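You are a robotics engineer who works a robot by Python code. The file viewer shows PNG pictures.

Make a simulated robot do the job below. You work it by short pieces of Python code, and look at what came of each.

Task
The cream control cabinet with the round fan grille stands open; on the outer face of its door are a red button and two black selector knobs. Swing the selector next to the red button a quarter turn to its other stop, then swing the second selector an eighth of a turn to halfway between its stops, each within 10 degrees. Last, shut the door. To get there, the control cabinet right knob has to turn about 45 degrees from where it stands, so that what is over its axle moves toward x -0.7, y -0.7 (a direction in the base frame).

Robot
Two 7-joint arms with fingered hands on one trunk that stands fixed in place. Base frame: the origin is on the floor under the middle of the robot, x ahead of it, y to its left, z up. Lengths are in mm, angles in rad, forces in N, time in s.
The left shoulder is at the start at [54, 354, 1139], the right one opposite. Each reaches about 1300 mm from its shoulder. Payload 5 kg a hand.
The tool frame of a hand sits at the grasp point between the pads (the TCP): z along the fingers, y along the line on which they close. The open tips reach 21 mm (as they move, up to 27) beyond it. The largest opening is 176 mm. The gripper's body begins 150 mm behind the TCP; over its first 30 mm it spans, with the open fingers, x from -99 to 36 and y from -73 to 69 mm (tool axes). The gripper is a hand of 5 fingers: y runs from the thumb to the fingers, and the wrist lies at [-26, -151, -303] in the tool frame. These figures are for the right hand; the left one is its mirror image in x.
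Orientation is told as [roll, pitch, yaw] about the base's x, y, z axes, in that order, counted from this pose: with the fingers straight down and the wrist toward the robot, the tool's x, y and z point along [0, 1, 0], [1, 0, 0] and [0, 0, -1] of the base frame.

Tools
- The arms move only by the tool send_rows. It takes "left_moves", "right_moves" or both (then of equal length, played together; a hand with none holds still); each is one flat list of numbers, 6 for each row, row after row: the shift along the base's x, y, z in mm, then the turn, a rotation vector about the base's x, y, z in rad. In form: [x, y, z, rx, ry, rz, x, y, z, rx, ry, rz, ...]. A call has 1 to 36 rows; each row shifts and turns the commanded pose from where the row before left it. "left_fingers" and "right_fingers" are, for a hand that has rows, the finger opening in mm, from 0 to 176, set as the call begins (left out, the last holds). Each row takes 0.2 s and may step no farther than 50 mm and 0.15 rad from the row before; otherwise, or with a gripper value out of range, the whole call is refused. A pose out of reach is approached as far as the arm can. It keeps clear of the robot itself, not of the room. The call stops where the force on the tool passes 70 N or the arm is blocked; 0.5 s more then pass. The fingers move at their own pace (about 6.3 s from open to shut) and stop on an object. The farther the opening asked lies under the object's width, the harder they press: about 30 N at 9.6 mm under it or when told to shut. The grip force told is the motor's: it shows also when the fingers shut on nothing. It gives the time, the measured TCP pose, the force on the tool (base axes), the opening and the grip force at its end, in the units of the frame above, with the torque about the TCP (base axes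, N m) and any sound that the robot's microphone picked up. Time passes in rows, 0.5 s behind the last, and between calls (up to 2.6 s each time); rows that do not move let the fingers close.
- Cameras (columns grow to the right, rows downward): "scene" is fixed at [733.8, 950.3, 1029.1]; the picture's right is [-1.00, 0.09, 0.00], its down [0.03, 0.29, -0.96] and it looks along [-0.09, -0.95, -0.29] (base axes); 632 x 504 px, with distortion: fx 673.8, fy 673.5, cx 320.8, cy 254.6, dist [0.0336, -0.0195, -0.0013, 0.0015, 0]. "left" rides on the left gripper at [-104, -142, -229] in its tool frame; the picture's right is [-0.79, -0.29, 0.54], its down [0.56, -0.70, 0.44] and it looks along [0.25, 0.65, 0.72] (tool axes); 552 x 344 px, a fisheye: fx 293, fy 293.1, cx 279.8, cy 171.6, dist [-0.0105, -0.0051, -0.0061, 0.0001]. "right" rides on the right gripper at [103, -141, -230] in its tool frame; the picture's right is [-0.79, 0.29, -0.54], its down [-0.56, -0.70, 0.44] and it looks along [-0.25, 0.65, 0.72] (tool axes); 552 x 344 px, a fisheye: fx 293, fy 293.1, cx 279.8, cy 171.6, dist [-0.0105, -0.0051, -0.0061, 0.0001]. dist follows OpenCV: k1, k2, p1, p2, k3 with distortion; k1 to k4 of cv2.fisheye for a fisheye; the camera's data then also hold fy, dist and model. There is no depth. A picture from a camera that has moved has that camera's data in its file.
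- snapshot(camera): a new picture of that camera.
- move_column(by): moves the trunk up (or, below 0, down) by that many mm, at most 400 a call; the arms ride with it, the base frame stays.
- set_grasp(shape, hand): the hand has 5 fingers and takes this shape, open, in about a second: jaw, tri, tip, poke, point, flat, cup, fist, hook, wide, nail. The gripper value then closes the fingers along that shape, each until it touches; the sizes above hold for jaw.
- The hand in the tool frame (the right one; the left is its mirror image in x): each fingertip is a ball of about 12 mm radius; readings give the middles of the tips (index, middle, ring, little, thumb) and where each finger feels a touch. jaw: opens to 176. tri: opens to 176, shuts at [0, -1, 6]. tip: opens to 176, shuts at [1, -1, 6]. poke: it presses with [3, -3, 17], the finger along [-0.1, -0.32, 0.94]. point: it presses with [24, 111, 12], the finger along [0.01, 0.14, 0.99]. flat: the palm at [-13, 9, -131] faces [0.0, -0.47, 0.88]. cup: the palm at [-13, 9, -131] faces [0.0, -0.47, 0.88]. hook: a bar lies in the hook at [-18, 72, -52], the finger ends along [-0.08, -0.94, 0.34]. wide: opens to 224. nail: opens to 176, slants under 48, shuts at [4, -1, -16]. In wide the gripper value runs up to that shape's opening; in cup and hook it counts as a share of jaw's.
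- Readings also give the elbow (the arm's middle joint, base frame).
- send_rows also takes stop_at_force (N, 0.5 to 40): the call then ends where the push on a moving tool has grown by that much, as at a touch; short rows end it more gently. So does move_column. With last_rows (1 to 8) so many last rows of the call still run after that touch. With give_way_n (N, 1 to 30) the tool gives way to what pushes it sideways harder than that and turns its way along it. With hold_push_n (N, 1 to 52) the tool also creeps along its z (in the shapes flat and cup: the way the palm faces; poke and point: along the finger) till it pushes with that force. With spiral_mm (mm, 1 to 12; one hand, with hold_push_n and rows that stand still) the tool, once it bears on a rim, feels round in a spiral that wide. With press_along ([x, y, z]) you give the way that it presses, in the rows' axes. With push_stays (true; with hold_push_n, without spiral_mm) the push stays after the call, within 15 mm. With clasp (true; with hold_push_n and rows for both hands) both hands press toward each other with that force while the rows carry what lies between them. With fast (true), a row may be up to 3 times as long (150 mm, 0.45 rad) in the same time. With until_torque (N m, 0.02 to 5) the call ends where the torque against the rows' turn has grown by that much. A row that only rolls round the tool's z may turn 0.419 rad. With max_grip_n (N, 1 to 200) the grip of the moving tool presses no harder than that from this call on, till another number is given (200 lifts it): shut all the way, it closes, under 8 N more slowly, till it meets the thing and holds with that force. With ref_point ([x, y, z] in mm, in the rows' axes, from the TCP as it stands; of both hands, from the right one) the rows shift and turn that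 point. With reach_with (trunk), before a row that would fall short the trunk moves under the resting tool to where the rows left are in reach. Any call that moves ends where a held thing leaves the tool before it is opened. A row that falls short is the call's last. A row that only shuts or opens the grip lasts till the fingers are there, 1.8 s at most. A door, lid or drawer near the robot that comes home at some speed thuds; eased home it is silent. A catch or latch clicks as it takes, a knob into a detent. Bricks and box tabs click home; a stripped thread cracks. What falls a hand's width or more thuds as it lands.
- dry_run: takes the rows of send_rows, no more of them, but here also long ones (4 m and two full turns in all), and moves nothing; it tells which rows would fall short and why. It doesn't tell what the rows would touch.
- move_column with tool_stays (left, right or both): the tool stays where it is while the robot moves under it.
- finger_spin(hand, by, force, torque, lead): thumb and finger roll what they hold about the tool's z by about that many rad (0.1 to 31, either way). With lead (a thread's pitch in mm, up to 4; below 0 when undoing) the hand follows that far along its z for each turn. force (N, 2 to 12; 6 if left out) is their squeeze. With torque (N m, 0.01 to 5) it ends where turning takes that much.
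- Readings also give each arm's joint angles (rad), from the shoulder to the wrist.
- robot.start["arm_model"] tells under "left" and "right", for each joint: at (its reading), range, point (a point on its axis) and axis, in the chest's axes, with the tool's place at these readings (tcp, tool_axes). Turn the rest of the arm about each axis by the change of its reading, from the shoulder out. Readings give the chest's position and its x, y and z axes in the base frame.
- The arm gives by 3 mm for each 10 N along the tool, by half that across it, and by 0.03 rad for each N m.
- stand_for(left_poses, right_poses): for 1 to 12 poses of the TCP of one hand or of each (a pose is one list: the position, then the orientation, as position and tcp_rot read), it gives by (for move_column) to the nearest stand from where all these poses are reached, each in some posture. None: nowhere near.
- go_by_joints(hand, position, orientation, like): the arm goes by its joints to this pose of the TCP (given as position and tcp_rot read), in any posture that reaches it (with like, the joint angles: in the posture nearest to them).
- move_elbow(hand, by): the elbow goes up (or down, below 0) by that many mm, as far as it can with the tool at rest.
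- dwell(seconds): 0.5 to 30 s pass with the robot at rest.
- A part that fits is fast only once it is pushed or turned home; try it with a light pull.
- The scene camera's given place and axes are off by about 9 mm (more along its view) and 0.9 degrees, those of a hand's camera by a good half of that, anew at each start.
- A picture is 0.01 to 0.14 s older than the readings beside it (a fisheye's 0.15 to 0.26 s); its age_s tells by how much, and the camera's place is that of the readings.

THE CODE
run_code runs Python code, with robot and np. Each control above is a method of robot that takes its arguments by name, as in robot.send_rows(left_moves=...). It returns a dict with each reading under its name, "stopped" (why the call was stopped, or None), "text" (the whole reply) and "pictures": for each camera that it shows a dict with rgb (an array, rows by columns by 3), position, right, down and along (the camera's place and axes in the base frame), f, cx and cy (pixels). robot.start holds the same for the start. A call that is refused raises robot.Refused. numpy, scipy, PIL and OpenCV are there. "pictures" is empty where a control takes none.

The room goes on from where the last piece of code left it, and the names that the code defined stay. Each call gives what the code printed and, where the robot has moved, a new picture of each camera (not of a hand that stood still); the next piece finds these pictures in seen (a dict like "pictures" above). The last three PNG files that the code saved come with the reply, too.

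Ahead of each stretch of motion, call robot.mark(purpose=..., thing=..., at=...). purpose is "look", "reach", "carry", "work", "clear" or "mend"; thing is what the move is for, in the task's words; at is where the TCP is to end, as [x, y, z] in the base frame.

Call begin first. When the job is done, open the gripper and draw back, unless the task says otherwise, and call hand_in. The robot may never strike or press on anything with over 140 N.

Request:
begin()

```text
The code runs in /workdir/runs/start0.
clock: 0.0
left_position: [791.3, 464.8, 970.0]
left_tcp_rot: [0.001, 0.003, 0.001]
left_ft_force: [2.1, -1.0, -1.3]
left_wrist_torque: [0.07, 0.24, -0.03]
left_width: 175.7
left_grasp_force: 0.1
left_shape: jaw
left_fingertips: [[-10.6, 100.4, 6.7], [18.9, 99.9, 7.2], [48.1, 100.2, 0.3], [75.5, 97.8, -32.2], [-0.5, -101.1, 3.9]]
left_joint angles: [1.018, 0.581, -0.157, 1.95, 0.67, -2.012, 0.367]
left_elbow: [403.8, 623.5, 898.9]
right_position: [838.0, -287.7, 938.7]
right_tcp_rot: [-0.001, 0.004, 0.0]
right_ft_force: [1.6, -0.9, -1.0]
right_wrist_torque: [0.07, 0.23, 0.0]
right_width: 175.5
right_grasp_force: 0.2
right_shape: jaw
right_fingertips: [[10.9, 100.0, 6.8], [-18.9, 99.7, 7.0], [-48.8, 101.2, -0.1], [-74.8, 98.2, -32.5], [0.5, -101.4, 3.6]]
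right_joint angles: [1.1, 0.37, -0.417, 1.878, 0.496, -1.981, 0.536]
right_elbow: [461.3, -518.9, 900.9]
trunk travel left (down, up): [-299.0, 502.0]
chest position: [51.8, 0.6, 1139.8]
chest axes: [[0.9885, -0.0002, -0.1512], [0.0002, 1.0, 0.0002], [0.1512, -0.0003, 0.9885]]
at 0 s; pictures: scene, right, left
```

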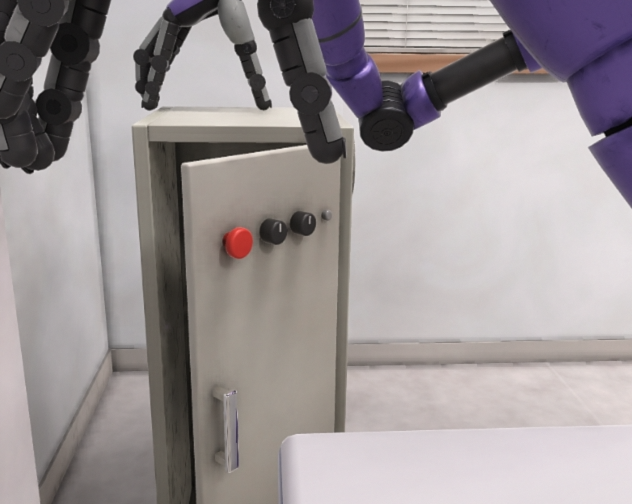

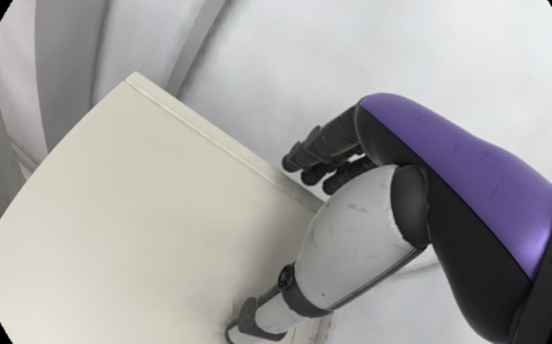

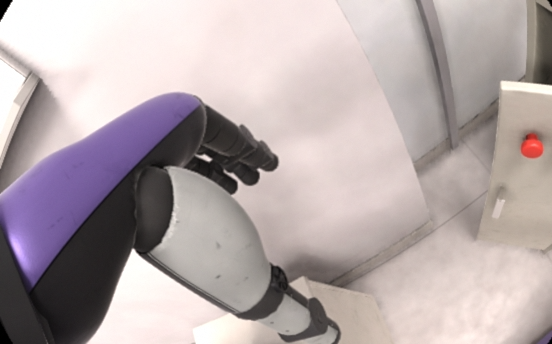

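```python
import numpy as np, cv2
from PIL import Image
S=robot.start
for k,v in S.items():
    if k not in('pictures',): print(k,v)
for c,p in S['pictures'].items():
    print(c,{k:v for k,v in p.items() if k!='rgb'})
def sv(img,name,box=None,s=3):
    im=Image.fromarray(img)
    if box: im=im.crop(box)
    im=im.resize((im.width*s,im.height*s),Image.LANCZOS); im.save(name)
sv(S['pictures']['scene']['rgb'],'a.png',None,2)
sv(S['pictures']['scene']['rgb'],'b.png',(200,180,350,280),8)
sv(S['pictures']['left']['rgb'],'c.png',None,2)
```

```text
stopped None
text clock: 0.0
left_position: [791.3, 464.8, 970.0]
left_tcp_rot: [0.001, 0.003, 0.001]
left_ft_force: [2.1, -1.0, -1.3]
left_wrist_torque: [0.07, 0.24, -0.03]
left_width: 175.7
left_grasp_force: 0.1
left_shape: jaw
left_fingertips: [[-10.6, 100.4, 6.7], [18.9, 99.9, 7.2], [48.1, 100.2, 0.3], [75.5, 97.8, -32.2], [-0.5, -101.1, 3.9]]
left_joint angles: [1.018, 0.581, -0.157, 1.95, 0.67, -2.012, 0.367]
left_elbow: [403.8, 623.5, 898.9]
right_position: [838.0, -287.7, 938.7]
right_tcp_rot: [-0.001, 0.004, 0.0]
right_ft_force: [1.6, -0.9, -1.0]
right_wrist_torque: [0.07, 0.23, 0.0]
right_width: 175.5
right_grasp_force: 0.2
right_shape: jaw
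right_fingertips: [[10.9, 100.0, 6.8], [-18.9, 99.7, 7.0], [-48.8, 101.2, -0.1], [-74.8, 98.2, -32.5], [0.5, -101.4, 3.6]]
right_joint angles: [1.1, 0.37, -0.417, 1.878, 0.496, -1.981, 0.536]
right_elbow: [461.3, -518.9, 900.9]
trunk travel left (down, up): [-299.0, 502.0]
chest position: [51.8, 0.6, 1139.8]
chest axes: [[0.9885, -0.0002, -0.1512], [0.0002, 1.0, 0.0002], [0.1512, -0.0003, 0.9885]]
clock 0.0
left_position [791.3, 464.8, 970.0]
left_tcp_rot [0.001, 0.003, 0.001]
left_ft_force [2.1, -1.0, -1.3]
left_wrist_torque [0.07, 0.24, -0.03]
left_width 175.7
left_grasp_force 0.1
left_shape jaw
left_fingertips [[-10.6, 100.4, 6.7], [18.9, 99.9, 7.2], [48.1, 100.2, 0.3], [75.5, 97.8, -32.2], [-0.5, -101.1, 3.9]]
left_joint angles [1.018, 0.581, -0.157, 1.95, 0.67, -2.012, 0.367]
left_elbow [403.8, 623.5, 898.9]
right_position [838.0, -287.7, 938.7]
right_tcp_rot [-0.001, 0.004, 0.0]
right_ft_force [1.6, -0.9, -1.0]
right_wrist_torque [0.07, 0.23, 0.0]
right_width 175.5
right_grasp_force 0.2
right_shape jaw
right_fingertips [[10.9, 100.0, 6.8], [-18.9, 99.7, 7.0], [-48.8, 101.2, -0.1], [-74.8, 98.2, -32.5], [0.5, -101.4, 3.6]]
right_joint angles [1.1, 0.37, -0.417, 1.878, 0.496, -1.981, 0.536]
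right_elbow [461.3, -518.9, 900.9]
trunk travel left (down, up) [-299.0, 502.0]
chest position [51.8, 0.6, 1139.8]
chest axes [[0.9885, -0.0002, -0.1512], [0.0002, 1.0, 0.0002], [0.1512, -0.0003, 0.9885]]
arm_model {'left': {'at': [1.01665, 0.58085, -0.1576, 1.94971, 0.67073, -2.01167, 0.366], 'range': [[-1.15192, 2.96706], [-0.40143, 2.56563], [-2.56563, 2.56563], [0.03491, 2.51327], [-2.86234, 2.86234], [-2.00713, 2.00713], [-3.00197, 3.00197]], 'point': [[2.3, 268.6, -1.5], [2.3, 354.4, -1.6], [109.8, 436.5, -65.8], [381.9, 623.4, -186.1], [454.6, 592.5, -56.3], [540.4, 490.8, 227.4], [580.2, 490.8, 189.5]], 'axis': [[0.0, -1.0, 0.0002], [0.5127, 0.0002, 0.8585], [-0.7178, -0.5486, 0.4288], [0.3848, -0.8257, -0.4124], [-0.2736, 0.3246, -0.9054], [-0.2464, -0.9336, -0.2603], [-0.7241, -0.0011, 0.6897]], 'slides': [False, False, False, False, False, False, False], 'tcp': [738.5, 464.9, -46.6], 'tool_axes': [[-0.0004, 1.0, 0.0012], [0.9866, 0.0002, 0.1632], [0.1632, 0.0013, -0.9866]]}, 'right': {'at': [1.09921, 0.37036, -0.41713, 1.87867, 0.4962, -1.98165, 0.53669], 'range': [[-1.15192, 2.96706], [-0.40143, 2.56563], [-2.56563, 2.56563], [0.03491, 2.51327], [-2.86234, 2.86234], [-2.00713, 2.00713], [-3.00197, 3.00197]], 'point': [[2.3, -268.2, -1.4], [2.2, -353.9, -1.4], [127.6, -408.1, -62.8], [439.7, -520.8, -178.4], [512.6, -460.0, -59.8], [592.7, -312.8, 205.0], [632.5, -312.9, 167.0]], 'axis': [[0.0, -1.0, 0.0002], [-0.4402, -0.0002, -0.8979], [0.837, -0.3621, -0.4103], [-0.1188, -0.8521, 0.5097], [0.2554, 0.4698, 0.845], [0.3524, -0.8591, 0.3712], [0.7234, -0.0016, -0.6904]], 'slides': [False, False, False, False, False, False, False], 'tcp': [790.5, -287.1, -69.2], 'tool_axes': [[0.0007, 1.0, -0.0015], [0.9868, -0.0004, 0.1622], [0.1622, -0.0016, -0.9868]]}}
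scene {'position': array([ 733.8,  950.3, 1029.1]), 'right': array([-0.996 ,  0.0888,  0.    ]), 'down': array([ 0.0256,  0.2871, -0.9576]), 'along': array([-0.0851, -0.9538, -0.2882]), 'f': 673.8, 'cx': 320.8, 'cy': 254.6, 'fy': 673.5, 'dist': array([ 0.0336, -0.0195, -0.0013,  0.0015,  0.    ]), 'model': 'radial', 'age_s': 0.046}
right {'position': array([ 697.6, -183.9, 1169. ]), 'right': array([ 0.2885, -0.7907,  0.54  ]), 'down': array([-0.705 , -0.557 , -0.4389]), 'along': array([ 0.6478, -0.254 , -0.7182]), 'f': 293.0, 'cx': 279.8, 'cy': 171.6, 'fy': 293.1, 'dist': array([-0.0105, -0.0051, -0.0061,  0.0001]), 'model': 'fisheye', 'age_s': 0.151}
left {'position': array([ 650.5,  361.5, 1200.8]), 'right': array([-0.2888, -0.7898, -0.5411]), 'down': array([-0.7052,  0.5577, -0.4378]), 'along': array([ 0.6476,  0.2552, -0.718 ]), 'f': 293.0, 'cx': 279.8, 'cy': 171.6, 'fy': 293.1, 'dist': array([-0.0105, -0.0051, -0.0061,  0.0001]), 'model': 'fisheye', 'age_s': 0.171}
at 0 s; pictures: a.png, b.png, c.png
```

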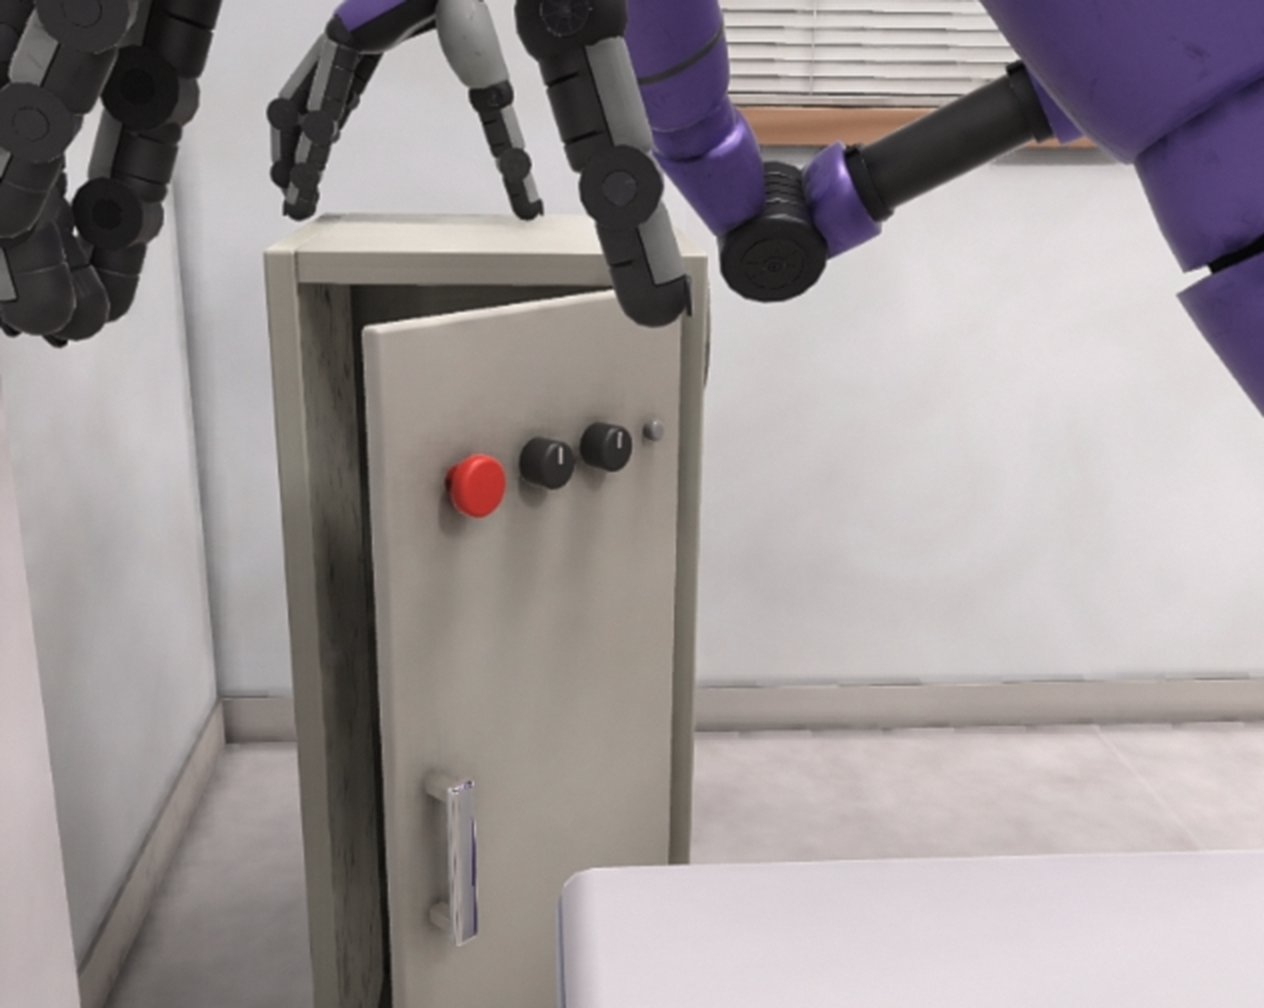

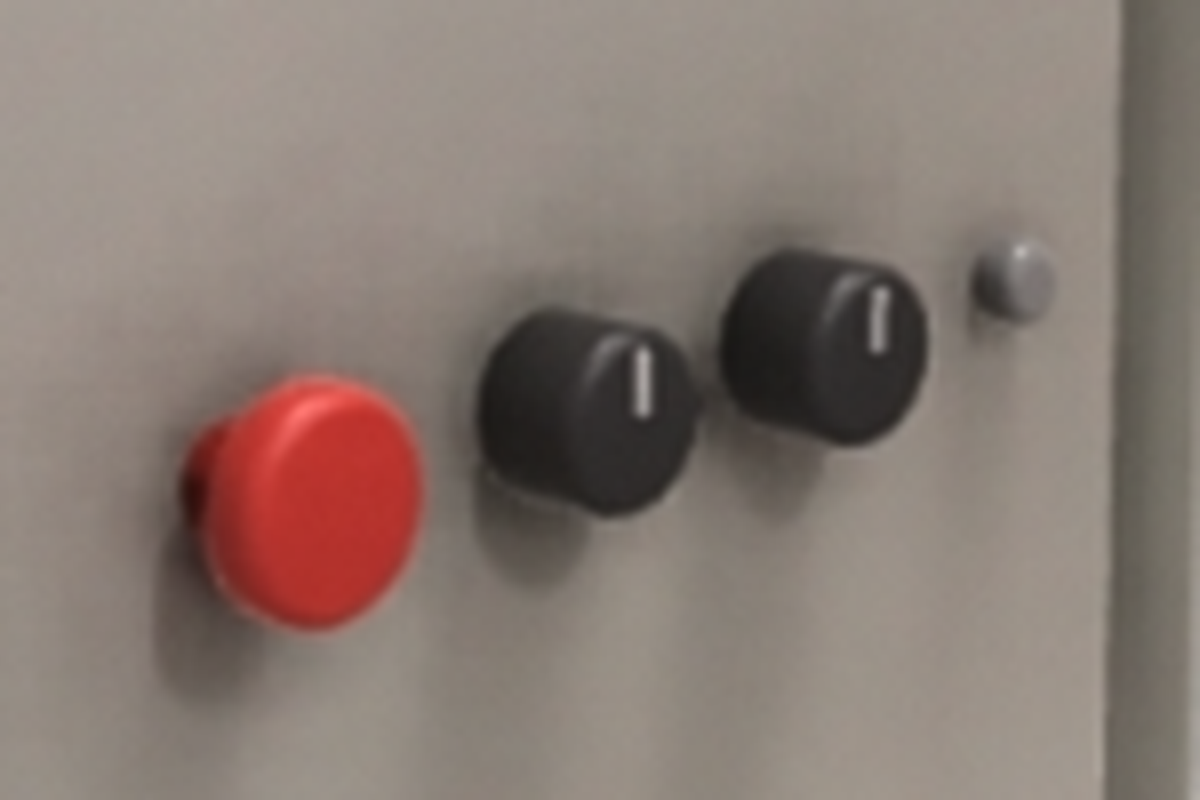

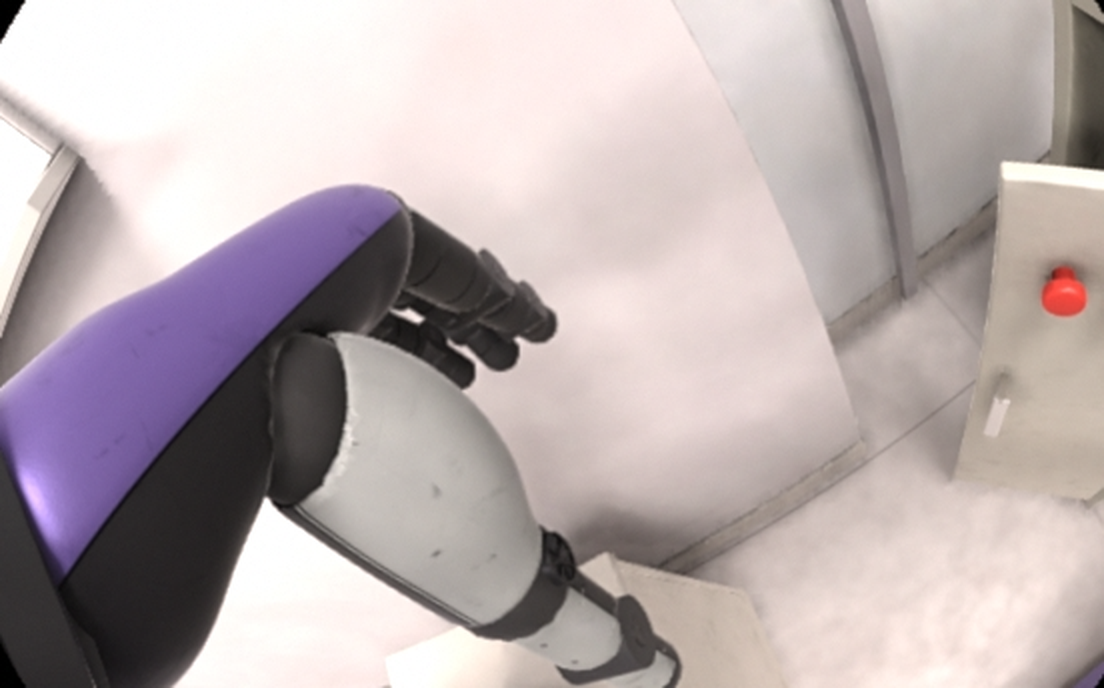

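```python
def ray(p,u,v):
    K=np.array([[p['f'],0,p['cx']],[0,p['fy'],p['cy']],[0,0,1.]])
    pt=np.array([[[u,v]]],float)
    if p['model']=='fisheye': n=cv2.fisheye.undistortPoints(pt,K,np.array(p['dist']))[0,0]
    else: n=cv2.undistortPoints(pt,K,np.array(p['dist']))[0,0]
    d=n[0]*np.array(p['right'])+n[1]*np.array(p['down'])+np.array(p['along'])
    return np.array(p['position'],float),d/np.linalg.norm(d)
def proj(p,X):
    X=np.atleast_2d(np.array(X,float))-p['position']
    c=np.stack([X@p['right'],X@p['down'],X@p['along']],1)
    K=np.array([[p['f'],0,p['cx']],[0,p['fy'],p['cy']],[0,0,1.]])
    if p['model']=='fisheye':
        r=np.hypot(c[:,0],c[:,1]); th=np.arctan2(r,c[:,2]); k=p['dist']
        td=th*(1+k[0]*th**2+k[1]*th**4+k[2]*th**6+k[3]*th**8)
        return np.stack([p['f']*td*c[:,0]/r+p['cx'],p['fy']*td*c[:,1]/r+p['cy']],1)
    return cv2.projectPoints(c,np.zeros(3),np.zeros(3),K,np.array(p['dist']))[0][:,0]
def tri(*rays):
    A=np.zeros((3,3));b=np.zeros(3)
    for o,d in rays:
        M=np.eye(3)-np.outer(d,d);A+=M;b+=M@o
    X=np.linalg.solve(A,b)
    return X,[np.linalg.norm(np.cross(X-o,d)) for o,d in rays]
def onplane(r,P,n):
    o,d=r; return o+d*((np.array(P)-o)@n)/(d@n)
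np.set_printoptions(precision=3,suppress=True)
P0=S['pictures'];sc=P0['scene'];L=P0['left'];Rr=P0['right']
print('red',tri(ray(sc,240.5,243),ray(L,532,147.5)))
print('door top free corner',tri(ray(sc,186,164),ray(L,501.5,88)))
print('handle top',tri(ray(sc,231,393),ray(L,501,199)))
print('handle bot',tri(ray(sc,233,471),ray(L,496,217)))
print('cab top far(x+) front corner',tri(ray(sc,132,125),ray(Rr,136,71)))
for nm,pos,tips in(('r',S['right_position'],S['right_fingertips']),('l',S['left_position'],S['left_fingertips'])):
    R0=np.array([[0,1,0],[1,0,0],[0,0,-1.]]).T
    W=np.array(pos)+np.array(tips)@R0.T
    print(nm,W,proj(sc,W))
sv(Rr['rgb'],'a.png',None,2)
sv(L['rgb'],'b.png',(452,40,552,260),5)
sv(sc['rgb'],'c.png',(110,60,390,260),4)
```

```text
red (array([764.201, 132.979, 800.812]), [np.float64(2.5743681650669115), np.float64(2.5743681650671677)])
door top free corner (array([820.156, 159.819, 904.088]), [np.float64(0.12370803554372348), np.float64(0.1237080355436815)])
handle top (array([781.238, 161.292, 607.583]), [np.float64(1.497266941717017), np.float64(1.4972669417170164)])
handle bot (array([781.421, 159.558, 490.077]), [np.float64(0.14200478215236167), np.float64(0.14200478215252899)])
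cab top far(x+) front corner (array([918.043, -65.773, 925.386]), [np.float64(1.2113613931316916), np.float64(1.2113613931318377)])
r [[ 938.  -276.8  931.9]
 [ 937.7 -306.6  931.7]
 [ 939.2 -336.5  938.8]
 [ 936.2 -362.5  971.2]
 [ 736.6 -287.2  935.1]] [[142.111 109.163]
 [145.016 107.915]
 [146.482 102.633]
 [148.98   83.634]
 [257.83  106.275]]
l [[ 891.7  454.2  963.3]
 [ 891.2  483.7  962.8]
 [ 891.5  512.9  969.7]
 [ 889.1  540.3 1002.2]
 [ 690.2  464.3  966.1]] [[ 36.18  147.829]
 [ 23.14  154.601]
 [  5.546 150.308]
 [-15.274  99.542]
 [321.201 142.988]]
at 0 s; pictures: a.png, b.png, c.png
```

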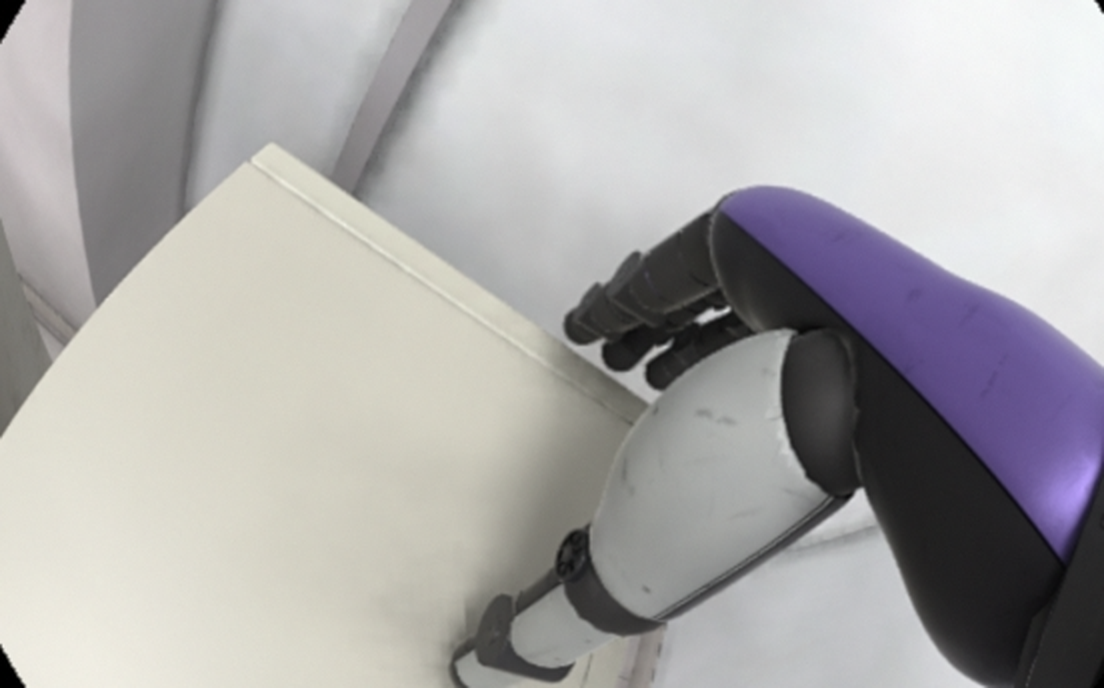

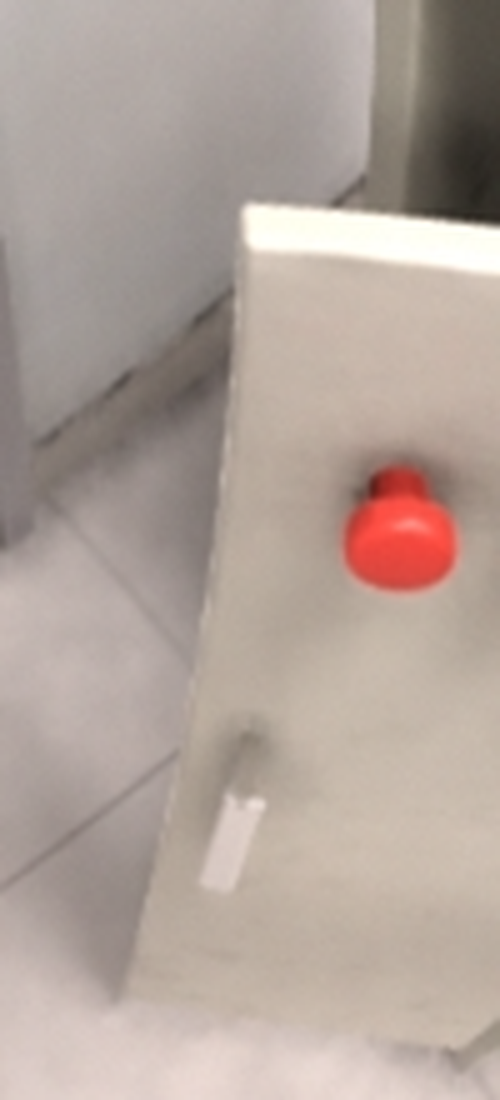

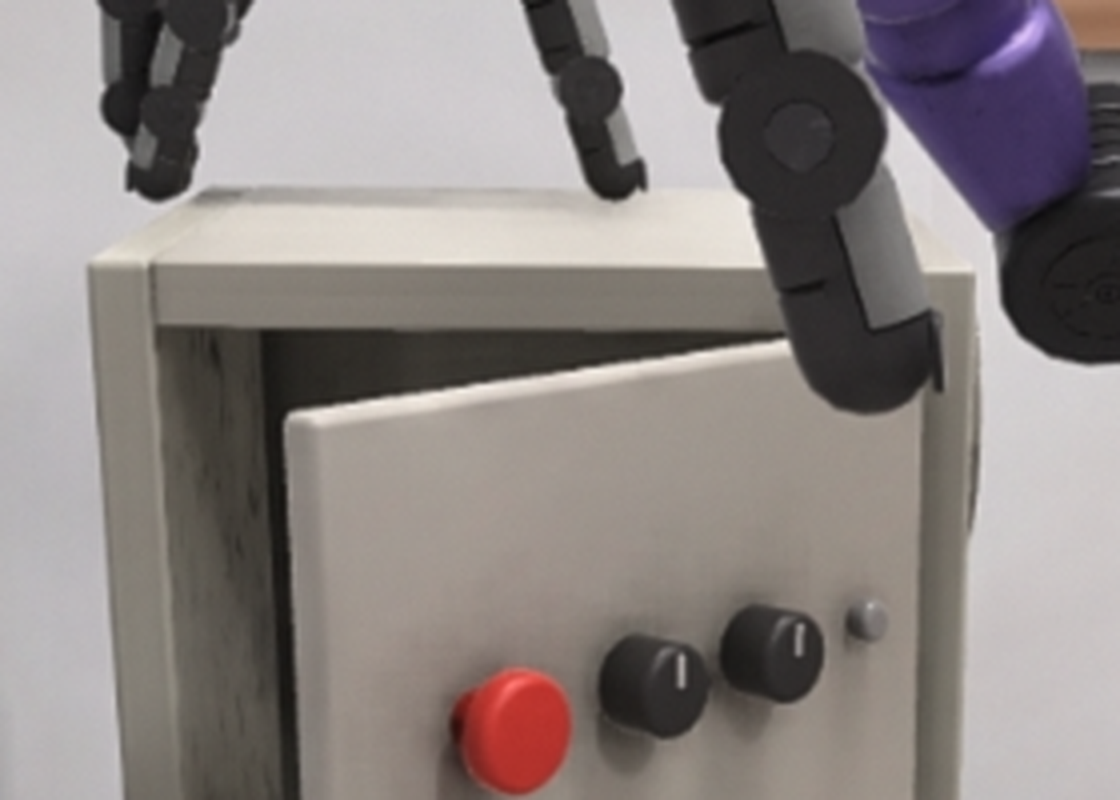

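```python
print('box corner',tri(ray(sc,283,438),ray(L,305,277)))
print('box foot',onplane(ray(L,372,297),[0,0,0],np.array([0,0,1.])))
print('wall corner foot',onplane(ray(L,432,231),[0,0,0],np.array([0,0,1.])),onplane(ray(L,345,285),[0,0,0],np.array([0,0,1.])))
print('door bottom',onplane(ray(L,477,239),[820,160,0],np.array([-.707,.707,0])))
for uv in[(283,438),(631,425),(282,503)]:
    for z in (650,700,750): print(uv,onplane(ray(sc,*uv),[0,0,z],np.array([0,0,1.])))
for nm,uv in (('k1',(279.5,232.8)),('k2',(309,224.6)),('lamp',(328,215))):
    print(nm,onplane(ray(sc,*uv),[0,0,802],np.array([0,0,1.])))
print(onplane(ray(sc,240.5,243),[0,0,802],np.array([0,0,1.])))
sv(sc['rgb'],'a.png',(0,0,180,180),6)
sv(sc['rgb'],'b.png',(220,0,400,180),6)
sv(L['rgb'],'c.png',(170,244,420,344),4)
```

```text
box corner (array([763.217, 538.855, 789.52 ]), [np.float64(42.07638269261173), np.float64(42.0763826926119)])
box foot [878.258 624.421   0.   ]
wall corner foot [987.723 277.948   0.   ] [983.129 709.334   0.   ]
door bottom [824.485 164.485 138.717]
(283, 438) [718.435 341.755 650.   ]
(283, 438) [720.462 422.017 700.   ]
(283, 438) [722.488 502.279 750.   ]
(631, 425) [351.7   347.264 650.   ]
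(631, 425) [402.096 426.799 700.   ]
(631, 425) [452.491 506.334 750.   ]
(282, 503) [722.965 445.198 650.   ]
(282, 503) [724.394 511.816 700.   ]
(282, 503) [725.823 578.435 750.   ]
k1 [711.836  95.153 802.   ]
k2 [670.174  54.917 802.   ]
lamp [638.581   0.717 802.   ]
[761.513 140.177 802.   ]
at 0 s; pictures: a.png, b.png, c.png
```

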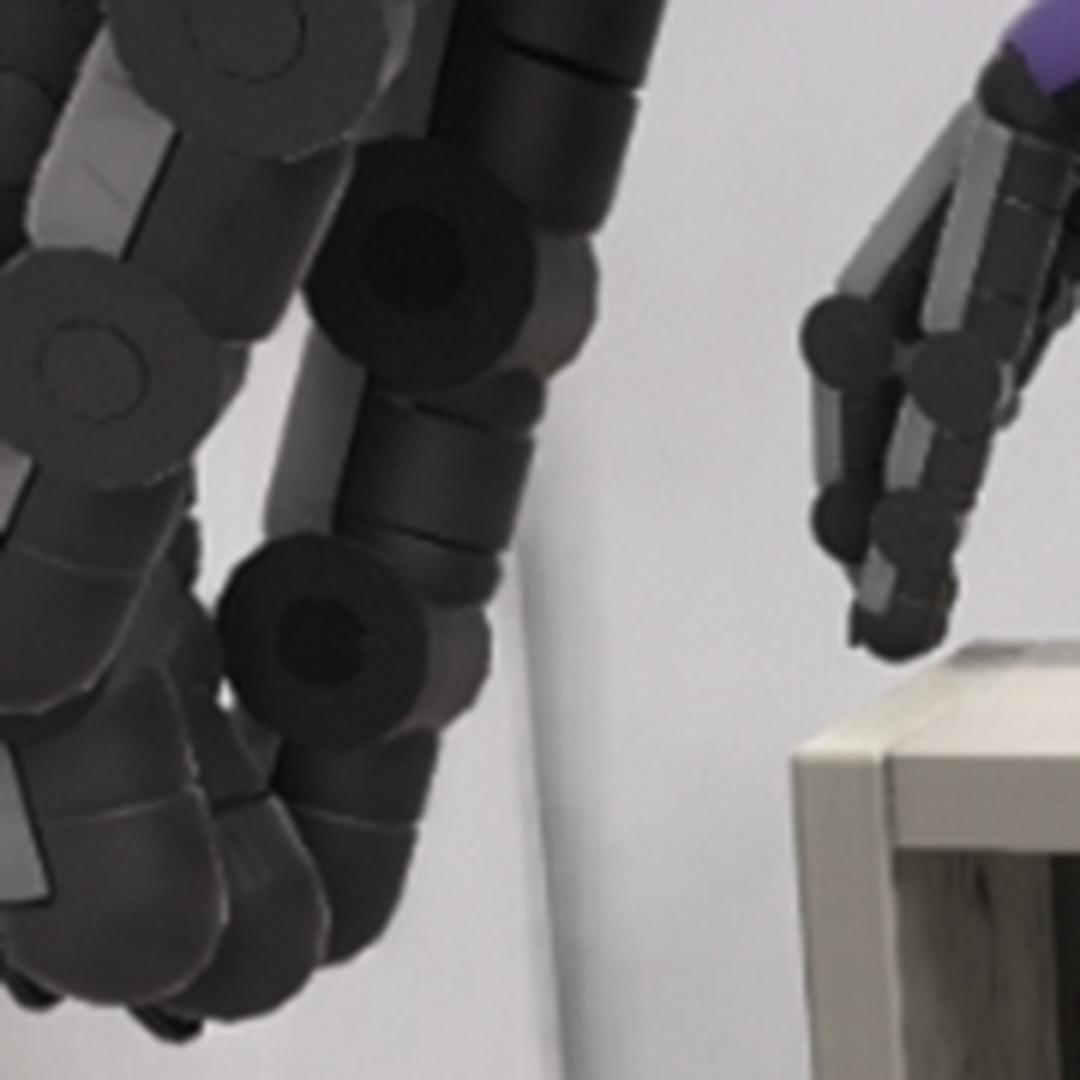

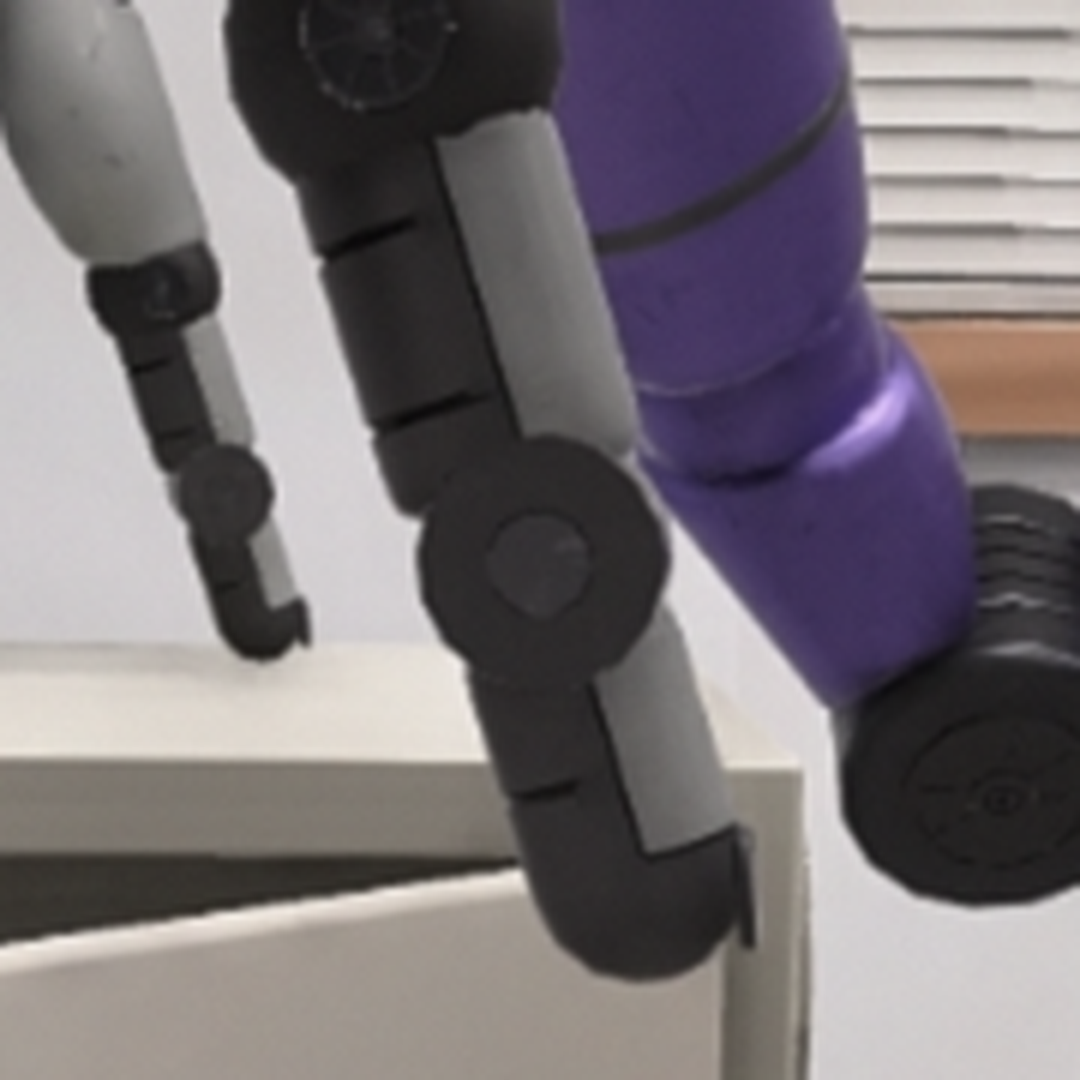

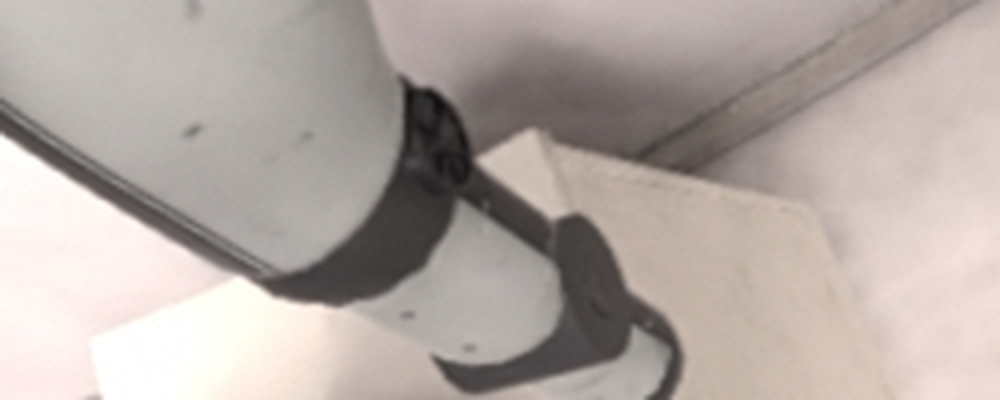

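```python
c=onplane(ray(L,304,276),[0,624,0],np.array([0,1.,0]));print(c)
print(onplane(ray(L,193,329),c,np.array([0,0,1.])))
print(onplane(ray(L,392,343),[0,0,0],np.array([0,0,1.])))
for y in (600,624,680,750): print(onplane(ray(sc,290,434),[0,y,0],np.array([0,1.,0])),onplane(ray(sc,631,425),[0,y,0],np.array([0,1.,0])))
for X in ([718,342,650],[720,422,700],[722,502,750],[725,624,826]): print(X,proj(L,X))
from scipy.spatial.transform import Rotation as Rot
from scipy.optimize import least_squares
R0=np.array([[0,1,0],[1,0,0],[0,0,-1.]]).T
def Rof(rpy): return Rot.from_euler('xyz',rpy).as_matrix()@R0
def rpyof(R): return Rot.from_matrix(R@R0.T).as_euler('xyz')
def fk(q,hand='left',st=S):
    m=S['arm_model'][hand];R=np.eye(3);t=np.zeros(3);pts=[]
    for i in range(7):
        p=np.array(m['point'][i]);a=np.array(m['axis'][i]);a=a/np.linalg.norm(a)
        pts.append(R@p+t)
        Ri=Rot.from_rotvec(a*(q[i]-m['at'][i])).as_matrix()
        t=t+R@(p-Ri@p);R=R@Ri
    C=np.array(st['chest axes']).T;c=np.array(st['chest position'])
    return C@(R@np.array(m['tcp'])+t)+c, C@R@np.array(m['tool_axes']).T, np.array(pts)@C.T+c
print(fk(S['left_joint angles']))
import inspect
print([m for m in dir(robot) if not m.startswith('_')])
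```

```text
[889.085 624.    584.009]
[ 887.377 1029.719  584.009]
[661.93  627.745   0.   ]
[720.797 600.    813.319] [511.84  600.    808.883]
[721.688 624.    828.103] [527.047 624.    823.971]
[723.766 680.    862.598] [562.531 680.    859.175]
[726.365 750.    905.717] [606.885 750.    903.181]
[718, 342, 650] [[446.201 275.04 ]]
[720, 422, 700] [[403.433 295.794]]
[722, 502, 750] [[352.095 316.671]]
[725, 624, 826] [[262.42  343.862]]
(array([775.043, 465.739, 983.416]), array([[-0.002,  1.   ,  0.014],
       [ 1.   ,  0.002,  0.001],
       [ 0.001,  0.014, -1.   ]]), array([[  53.9  ,  269.2  , 1138.023],
       [  53.903,  355.   , 1137.942],
       [ 150.574,  437.117, 1058.38 ],
       [ 401.58 ,  624.061,  898.727],
       [ 492.847,  593.158, 1016.217],
       [ 620.053,  491.447, 1283.926],
       [ 653.745,  491.493, 1240.506]]))
['Refused', 'start']
at 0 s; pictures: none, as the robot has not moved
```

```python
up=np.array([0,0,1.])
def Rtool(yaw_door,roll,pitch=0):
    # door direction hinge->free edge at angle yaw_door; tool z into door
    n=np.array([-np.sin(yaw_door),np.cos(yaw_door),0]);z=-n;y=up;x=np.cross(y,z)
    return np.stack([x,y,z],1)@Rot.from_rotvec([pitch,0,0]).as_matrix()@Rot.from_rotvec([0,0,roll]).as_matrix()
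def rows_between(p0,Ra,p1,Rb,n=None,step=35,astep=0.11,ease=True):
    rv=Rot.from_matrix(Rb@Ra.T).as_rotvec();d=np.array(p1)-np.array(p0)
    if n is None: n=int(np.ceil(max(np.linalg.norm(d)/step,np.linalg.norm(rv)/astep,1)))
    w=np.ones(n)
    if ease and n>=6: w[0]=w[-1]=.4;w[1]=w[-2]=.8
    w/=w.sum()
    return [list(np.r_[d*k,rv*k]) for k in w]
flat=lambda rows:[float(x) for r in rows for x in r]
a=np.radians(45);nrm=np.array([-np.sin(a),np.cos(a),0])
K1=np.array([718,88,802.])
pre=K1+nrm*75
p0=np.array(S['left_position']);Ra=Rof(S['left_tcp_rot'])
Rb=Rtool(a,np.radians(-45))
print(np.linalg.norm(Rot.from_matrix(Rb@Ra.T).as_rotvec()),rpyof(Rb))
rows=rows_between(p0,Ra,pre,Rb)
print(len(rows))
r=robot.dry_run(left_moves=flat(rows));print(r)
r=robot.dry_run(left_moves=flat(rows+rows_between(pre,Rb,K1,Rb,n=2)+rows_between(K1,Rb,K1,Rtool(a,np.radians(50)),n=6,ease=False)));print(r['text'])
off=p0-fk(S['left_joint angles'])[0]
lim=np.array(S['arm_model']['left']['range'])
def ik(p,R,q0,st=S,w=1.0):
    def f(q):
        pp,RR,pts=fk(q,'left',st)
        return np.r_[pp+off-p,300*Rot.from_matrix(RR@R.T).as_rotvec(),w*(q-q0)]
    return least_squares(f,np.clip(q0,lim[:,0]+1e-3,lim[:,1]-1e-3),bounds=(lim[:,0],lim[:,1])).x
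def sim(rows,p,R,q,st=S):
    p=np.array(p,float);q=np.array(q)
    for r in rows:
        p=p+r[:3];R=Rot.from_rotvec(r[3:]).as_matrix()@R;q=ik(p,R,q,st);pp,RR,pts=fk(q,'left',st)
        print(p.round(),q.round(2),'elb',pts[3].round(),'wr',pts[5].round(),np.linalg.norm(pp+off-p).round(1))
    return p,R,q
_=sim(rows+rows_between(pre,Rb,K1,Rb,n=2)+rows_between(K1,Rb,K1,Rtool(a,np.radians(50)),n=6,ease=False),p0,Ra,S['left_joint angles'])
```

```text
1.5736247947083113 [-1.571 -0.785  0.785]
15
{'stopped': None, 'text': 'every row is in reach\nleft fingertips at the last pose, as now bent (base frame): [[711.0, 181.0, 883.0], [726.0, 195.0, 862.0], [736.0, 215.0, 842.0], [726.0, 250.0, 821.0], [614.0, 87.0, 733.0]]', 'every row is in reach': '', 'left fingertips at the last pose, as now bent (base frame)': [[711.0, 181.0, 883.0], [726.0, 195.0, 862.0], [736.0, 215.0, 842.0], [726.0, 250.0, 821.0], [614.0, 87.0, 733.0]], 'pictures': {}}
every row is in reach
left fingertips at the last pose, as now bent (base frame): [[660.0, 24.0, 861.0], [674.0, 37.0, 884.0], [682.0, 55.0, 906.0], [673.0, 91.0, 925.0], [773.0, 139.0, 740.0]]
[788. 455. 965.] [ 0.99  0.57 -0.13  1.98  0.68 -2.    0.39] elb [396. 621. 887.] wr [ 611.  492. 1275.] 0.0
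[780. 436. 955.] [ 0.9   0.55 -0.07  2.06  0.68 -1.94  0.42] elb [377. 614. 856.] wr [ 585.  492. 1251.] 0.0
[771. 412. 942.] [ 0.8   0.52 -0.    2.15  0.67 -1.86  0.46] elb [349. 601. 817.] wr [ 553.  490. 1217.] 0.0
[761. 387. 930.] [ 0.68  0.47  0.06  2.23  0.65 -1.76  0.47] elb [316. 583. 777.] wr [ 522.  487. 1180.] 0.0
[752. 363. 917.] [ 0.56  0.41  0.11  2.31  0.63 -1.64  0.48] elb [277. 559. 739.] wr [ 494.  481. 1139.] 0.0
[742. 339. 905.] [ 0.44  0.34  0.14  2.36  0.61 -1.51  0.47] elb [231. 528. 703.] wr [ 469.  473. 1095.] 0.0
[733. 315. 892.] [ 0.32  0.27  0.16  2.4   0.59 -1.35  0.44] elb [179. 493. 673.] wr [ 446.  462. 1049.] 0.0
[723. 291. 880.] [ 0.2   0.19  0.17  2.42  0.59 -1.17  0.39] elb [123. 454. 652.] wr [ 426.  448. 1001.] 0.0
[714. 267. 867.] [ 0.09  0.12  0.15  2.42  0.62 -0.98  0.33] elb [ 67. 419. 642.] wr [409. 431. 952.] 0.0
[705. 243. 855.] [-0.02  0.07  0.11  2.4   0.67 -0.76  0.25] elb [ 14. 396. 641.] wr [396. 412. 901.] 0.0
[695. 218. 842.] [-0.11  0.08  0.05  2.35  0.77 -0.53  0.16] elb [-30. 396. 646.] wr [385. 389. 850.] 0.0
[686. 194. 830.] [-0.16  0.17 -0.07  2.28  0.86 -0.24  0.11] elb [-56. 434. 656.] wr [378. 362. 799.] 0.0
[676. 170. 817.] [-0.16  0.29 -0.24  2.2   0.86  0.08  0.16] elb [-54. 491. 668.] wr [374. 333. 749.] 0.0
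[669. 151. 807.] [-0.14  0.35 -0.36  2.12  0.81  0.29  0.23] elb [-40. 513. 673.] wr [372. 307. 710.] 0.0
[665. 141. 802.] [-0.12  0.36 -0.41  2.07  0.78  0.39  0.27] elb [-32. 517. 672.] wr [373. 294. 690.] 0.0
[691. 115. 802.] [-0.06  0.3  -0.43  2.02  0.78  0.36  0.24] elb [ -6. 488. 659.] wr [399. 267. 690.] 0.0
[718.  88. 802.] [-0.    0.24 -0.45  1.97  0.77  0.34  0.22] elb [ 20. 460. 650.] wr [426. 241. 690.] 0.0
[718.  88. 802.] [ 0.1   0.38 -0.54  1.9   0.62  0.5   0.24] elb [ 67. 523. 667.] wr [452. 267. 671.] 0.0
[718.  88. 802.] [ 0.19  0.48 -0.61  1.84  0.48  0.61  0.21] elb [106. 566. 687.] wr [481. 296. 663.] 0.0
[718.  88. 802.] [ 0.27  0.56 -0.66  1.79  0.34  0.68  0.17] elb [141. 599. 710.] wr [511. 326. 666.] 0.0
[718.  88. 802.] [ 0.35  0.63 -0.71  1.77  0.2   0.73  0.12] elb [170. 628. 735.] wr [539. 354. 681.] 0.0
[718.  88. 802.] [ 0.43  0.69 -0.75  1.76  0.05  0.75  0.06] elb [196. 653. 762.] wr [563. 378. 705.] 0.0
[718.  88. 802.] [ 0.51  0.75 -0.8   1.78 -0.09  0.74  0.  ] elb [218. 677. 791.] wr [581. 397. 739.] 0.0
at 0 s; pictures: scene
```

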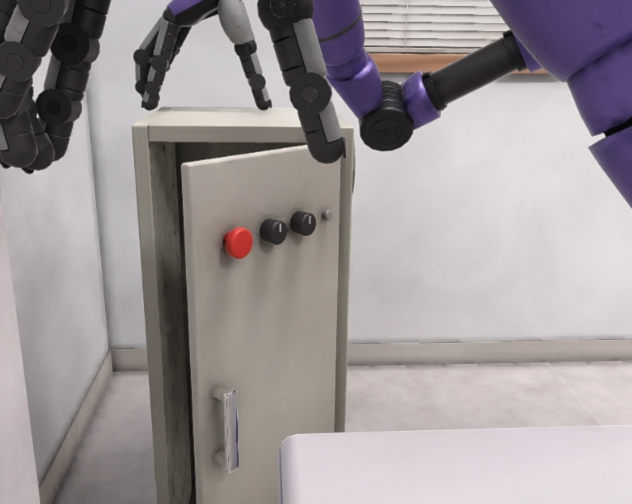

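```python
Wt=np.array([26,-151,-303.])
def sm(s): s=np.clip(s,0,1);return s*s*(3-2*s)
w0=p0+Ra@Wt; pre=K1+nrm*80; w1=pre+Rb@Wt
rv=Rot.from_matrix(Rb@Ra.T).as_rotvec()
N=24;path=[]
for i in range(N+1):
    t=i/N; s=0.5*t+0.5*sm(t)
    c1=np.array([590,270,1275.]);c2=np.array([370,270,1130.])
    w=(1-s)**3*w0+3*s*(1-s)**2*c1+3*s*s*(1-s)*c2+s**3*w1
    k=np.clip((w0[2]-w[2])/(w0[2]-w1[2]),0,1)**0.8
    R=Rot.from_rotvec(rv*k).as_matrix()@Ra
    path.append((w-R@Wt,R))
def rows_of(path):
    return [list(np.r_[b[0]-a_[0],Rot.from_matrix(b[1]@a_[1].T).as_rotvec()]) for a_,b in zip(path[:-1],path[1:])]
def resample(path,N):
    c=np.r_[0,np.cumsum([max(np.linalg.norm(r[:3])/50,np.linalg.norm(r[3:])/.15) for r in rows_of(path)])]
    out=[]
    for i in range(N+1):
        t=i/N;u=np.interp((0.6*t+0.4*sm(t))*c[-1],c,np.arange(len(c)));j=min(int(u),len(c)-2);f=u-j
        out.append((path[j][0]*(1-f)+path[j+1][0]*f,Rot.from_rotvec(f*Rot.from_matrix(path[j+1][1]@path[j][1].T).as_rotvec()).as_matrix()@path[j][1]))
    return out
path=resample(path,20)
rows=rows_of(path)
print(max(np.linalg.norm(r[:3]) for r in rows),max(np.linalg.norm(r[3:]) for r in rows))
_=sim(rows,p0,Ra,S['left_joint angles'])
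for p,R in path:
    T=p+np.array([[-11,112,18],[0,-116,18],[101,72,-20]])@R.T
    print(p.round(),((T-[820,160,0])@nrm).round(),T[:,2].round())
```

```text
38.5053910017064 0.11912386484767103
[787. 443. 970.] [ 1.04  0.6  -0.22  1.96  0.71 -2.01  0.44] elb [403. 632. 911.] wr [ 620.  471. 1286.] 0.0
[782. 419. 970.] [ 1.05  0.6  -0.26  1.99  0.72 -2.01  0.5 ] elb [407. 628. 911.] wr [ 612.  449. 1285.] 0.0
[776. 391. 969.] [ 1.05  0.58 -0.29  2.03  0.72 -2.01  0.55] elb [410. 621. 909.] wr [ 602.  425. 1281.] 0.0
[769. 360. 967.] [ 1.04  0.56 -0.31  2.07  0.7  -2.01  0.61] elb [414. 609. 901.] wr [ 589.  401. 1275.] 0.0
[761. 327. 964.] [ 1.02  0.52 -0.32  2.12  0.68 -2.    0.66] elb [415. 595. 888.] wr [ 572.  377. 1265.] 0.0
[753. 293. 959.] [ 0.99  0.49 -0.33  2.18  0.64 -1.98  0.71] elb [412. 580. 871.] wr [ 552.  355. 1250.] 0.0
[743. 258. 951.] [ 0.94  0.46 -0.35  2.25  0.58 -1.94  0.77] elb [404. 566. 849.] wr [ 528.  334. 1229.] 0.0
[734. 222. 941.] [ 0.86  0.44 -0.36  2.32  0.51 -1.86  0.82] elb [384. 554. 819.] wr [ 500.  316. 1197.] 0.0
[724. 189. 928.] [ 0.76  0.42 -0.38  2.39  0.41 -1.75  0.87] elb [352. 544. 783.] wr [ 472.  302. 1158.] 0.0
[717. 164. 917.] [ 0.64  0.41 -0.4   2.44  0.31 -1.6   0.9 ] elb [309. 539. 749.] wr [ 448.  294. 1116.] 0.0
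[710. 145. 905.] [ 0.51  0.4  -0.41  2.48  0.2  -1.42  0.93] elb [257. 535. 717.] wr [ 427.  289. 1071.] 0.0
[704. 131. 894.] [ 0.38  0.39 -0.41  2.49  0.1  -1.23  0.96] elb [199. 530. 692.] wr [ 410.  286. 1024.] 0.0
[699. 123. 882.] [ 0.25  0.37 -0.4   2.48  0.01 -1.01  0.99] elb [139. 522. 674.] wr [396. 286. 977.] 0.0
[694. 118. 871.] [ 0.12  0.34 -0.38  2.45 -0.06 -0.78  1.02] elb [ 82. 510. 663.] wr [386. 286. 930.] 0.0
[688. 117. 860.] [ 0.02  0.3  -0.35  2.4  -0.12 -0.56  1.04] elb [ 31. 492. 657.] wr [378. 288. 883.] 0.0
[682. 120. 848.] [-0.07  0.26 -0.31  2.34 -0.15 -0.35  1.06] elb [-11. 471. 655.] wr [373. 289. 838.] 0.0
[677. 124. 836.] [-0.13  0.21 -0.28  2.28 -0.16 -0.16  1.06] elb [-41. 450. 656.] wr [370. 292. 796.] 0.0
[671. 130. 824.] [-0.17  0.17 -0.25  2.21 -0.15  0.02  1.07] elb [-61. 431. 657.] wr [368. 294. 757.] 0.0
[666. 137. 813.] [-0.19  0.14 -0.23  2.14 -0.14  0.17  1.07] elb [-73. 417. 658.] wr [368. 296. 721.] 0.0
[661. 145. 802.] [-0.21  0.12 -0.21  2.08 -0.12  0.29  1.08] elb [-79. 407. 658.] wr [369. 297. 690.] 0.0
[791. 465. 970.] [149. 318. 256.] [952. 952. 990.]
[787. 443. 970.] [137. 306. 245.] [952. 952. 990.]
[782. 419. 970.] [123. 292. 231.] [953. 951. 990.]
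[776. 391. 969.] [107. 276. 216.] [954. 949. 988.]
[769. 360. 967.] [ 90. 258. 199.] [955. 944. 986.]
[761. 327. 964.] [ 72. 240. 183.] [955. 937. 981.]
[753. 293. 959.] [ 53. 220. 166.] [955. 927. 975.]
[743. 258. 951.] [ 35. 199. 148.] [954. 914. 965.]
[734. 222. 941.] [ 17. 176. 131.] [953. 896. 952.]
[724. 189. 928.] [  2. 154. 116.] [951. 876. 937.]
[717. 164. 917.] [ -7. 135. 104.] [949. 857. 922.]
[710. 145. 905.] [-11. 118.  96.] [947. 839. 907.]
[704. 131. 894.] [-11. 105.  90.] [944. 822. 892.]
[699. 123. 882.] [-7. 94. 87.] [941. 806. 878.]
[694. 118. 871.] [ 0. 86. 87.] [937. 791. 863.]
[688. 117. 860.] [11. 80. 90.] [932. 778. 849.]
[682. 120. 848.] [24. 78. 94.] [925. 765. 835.]
[677. 124. 836.] [ 39.  77. 100.] [917. 752. 821.]
[671. 130. 824.] [ 54.  78. 107.] [908. 741. 807.]
[666. 137. 813.] [ 69.  80. 114.] [898. 730. 794.]
[661. 145. 802.] [ 83.  83. 121.] [889. 720. 781.]
at 0 s; pictures: none, as the robot has not moved
```

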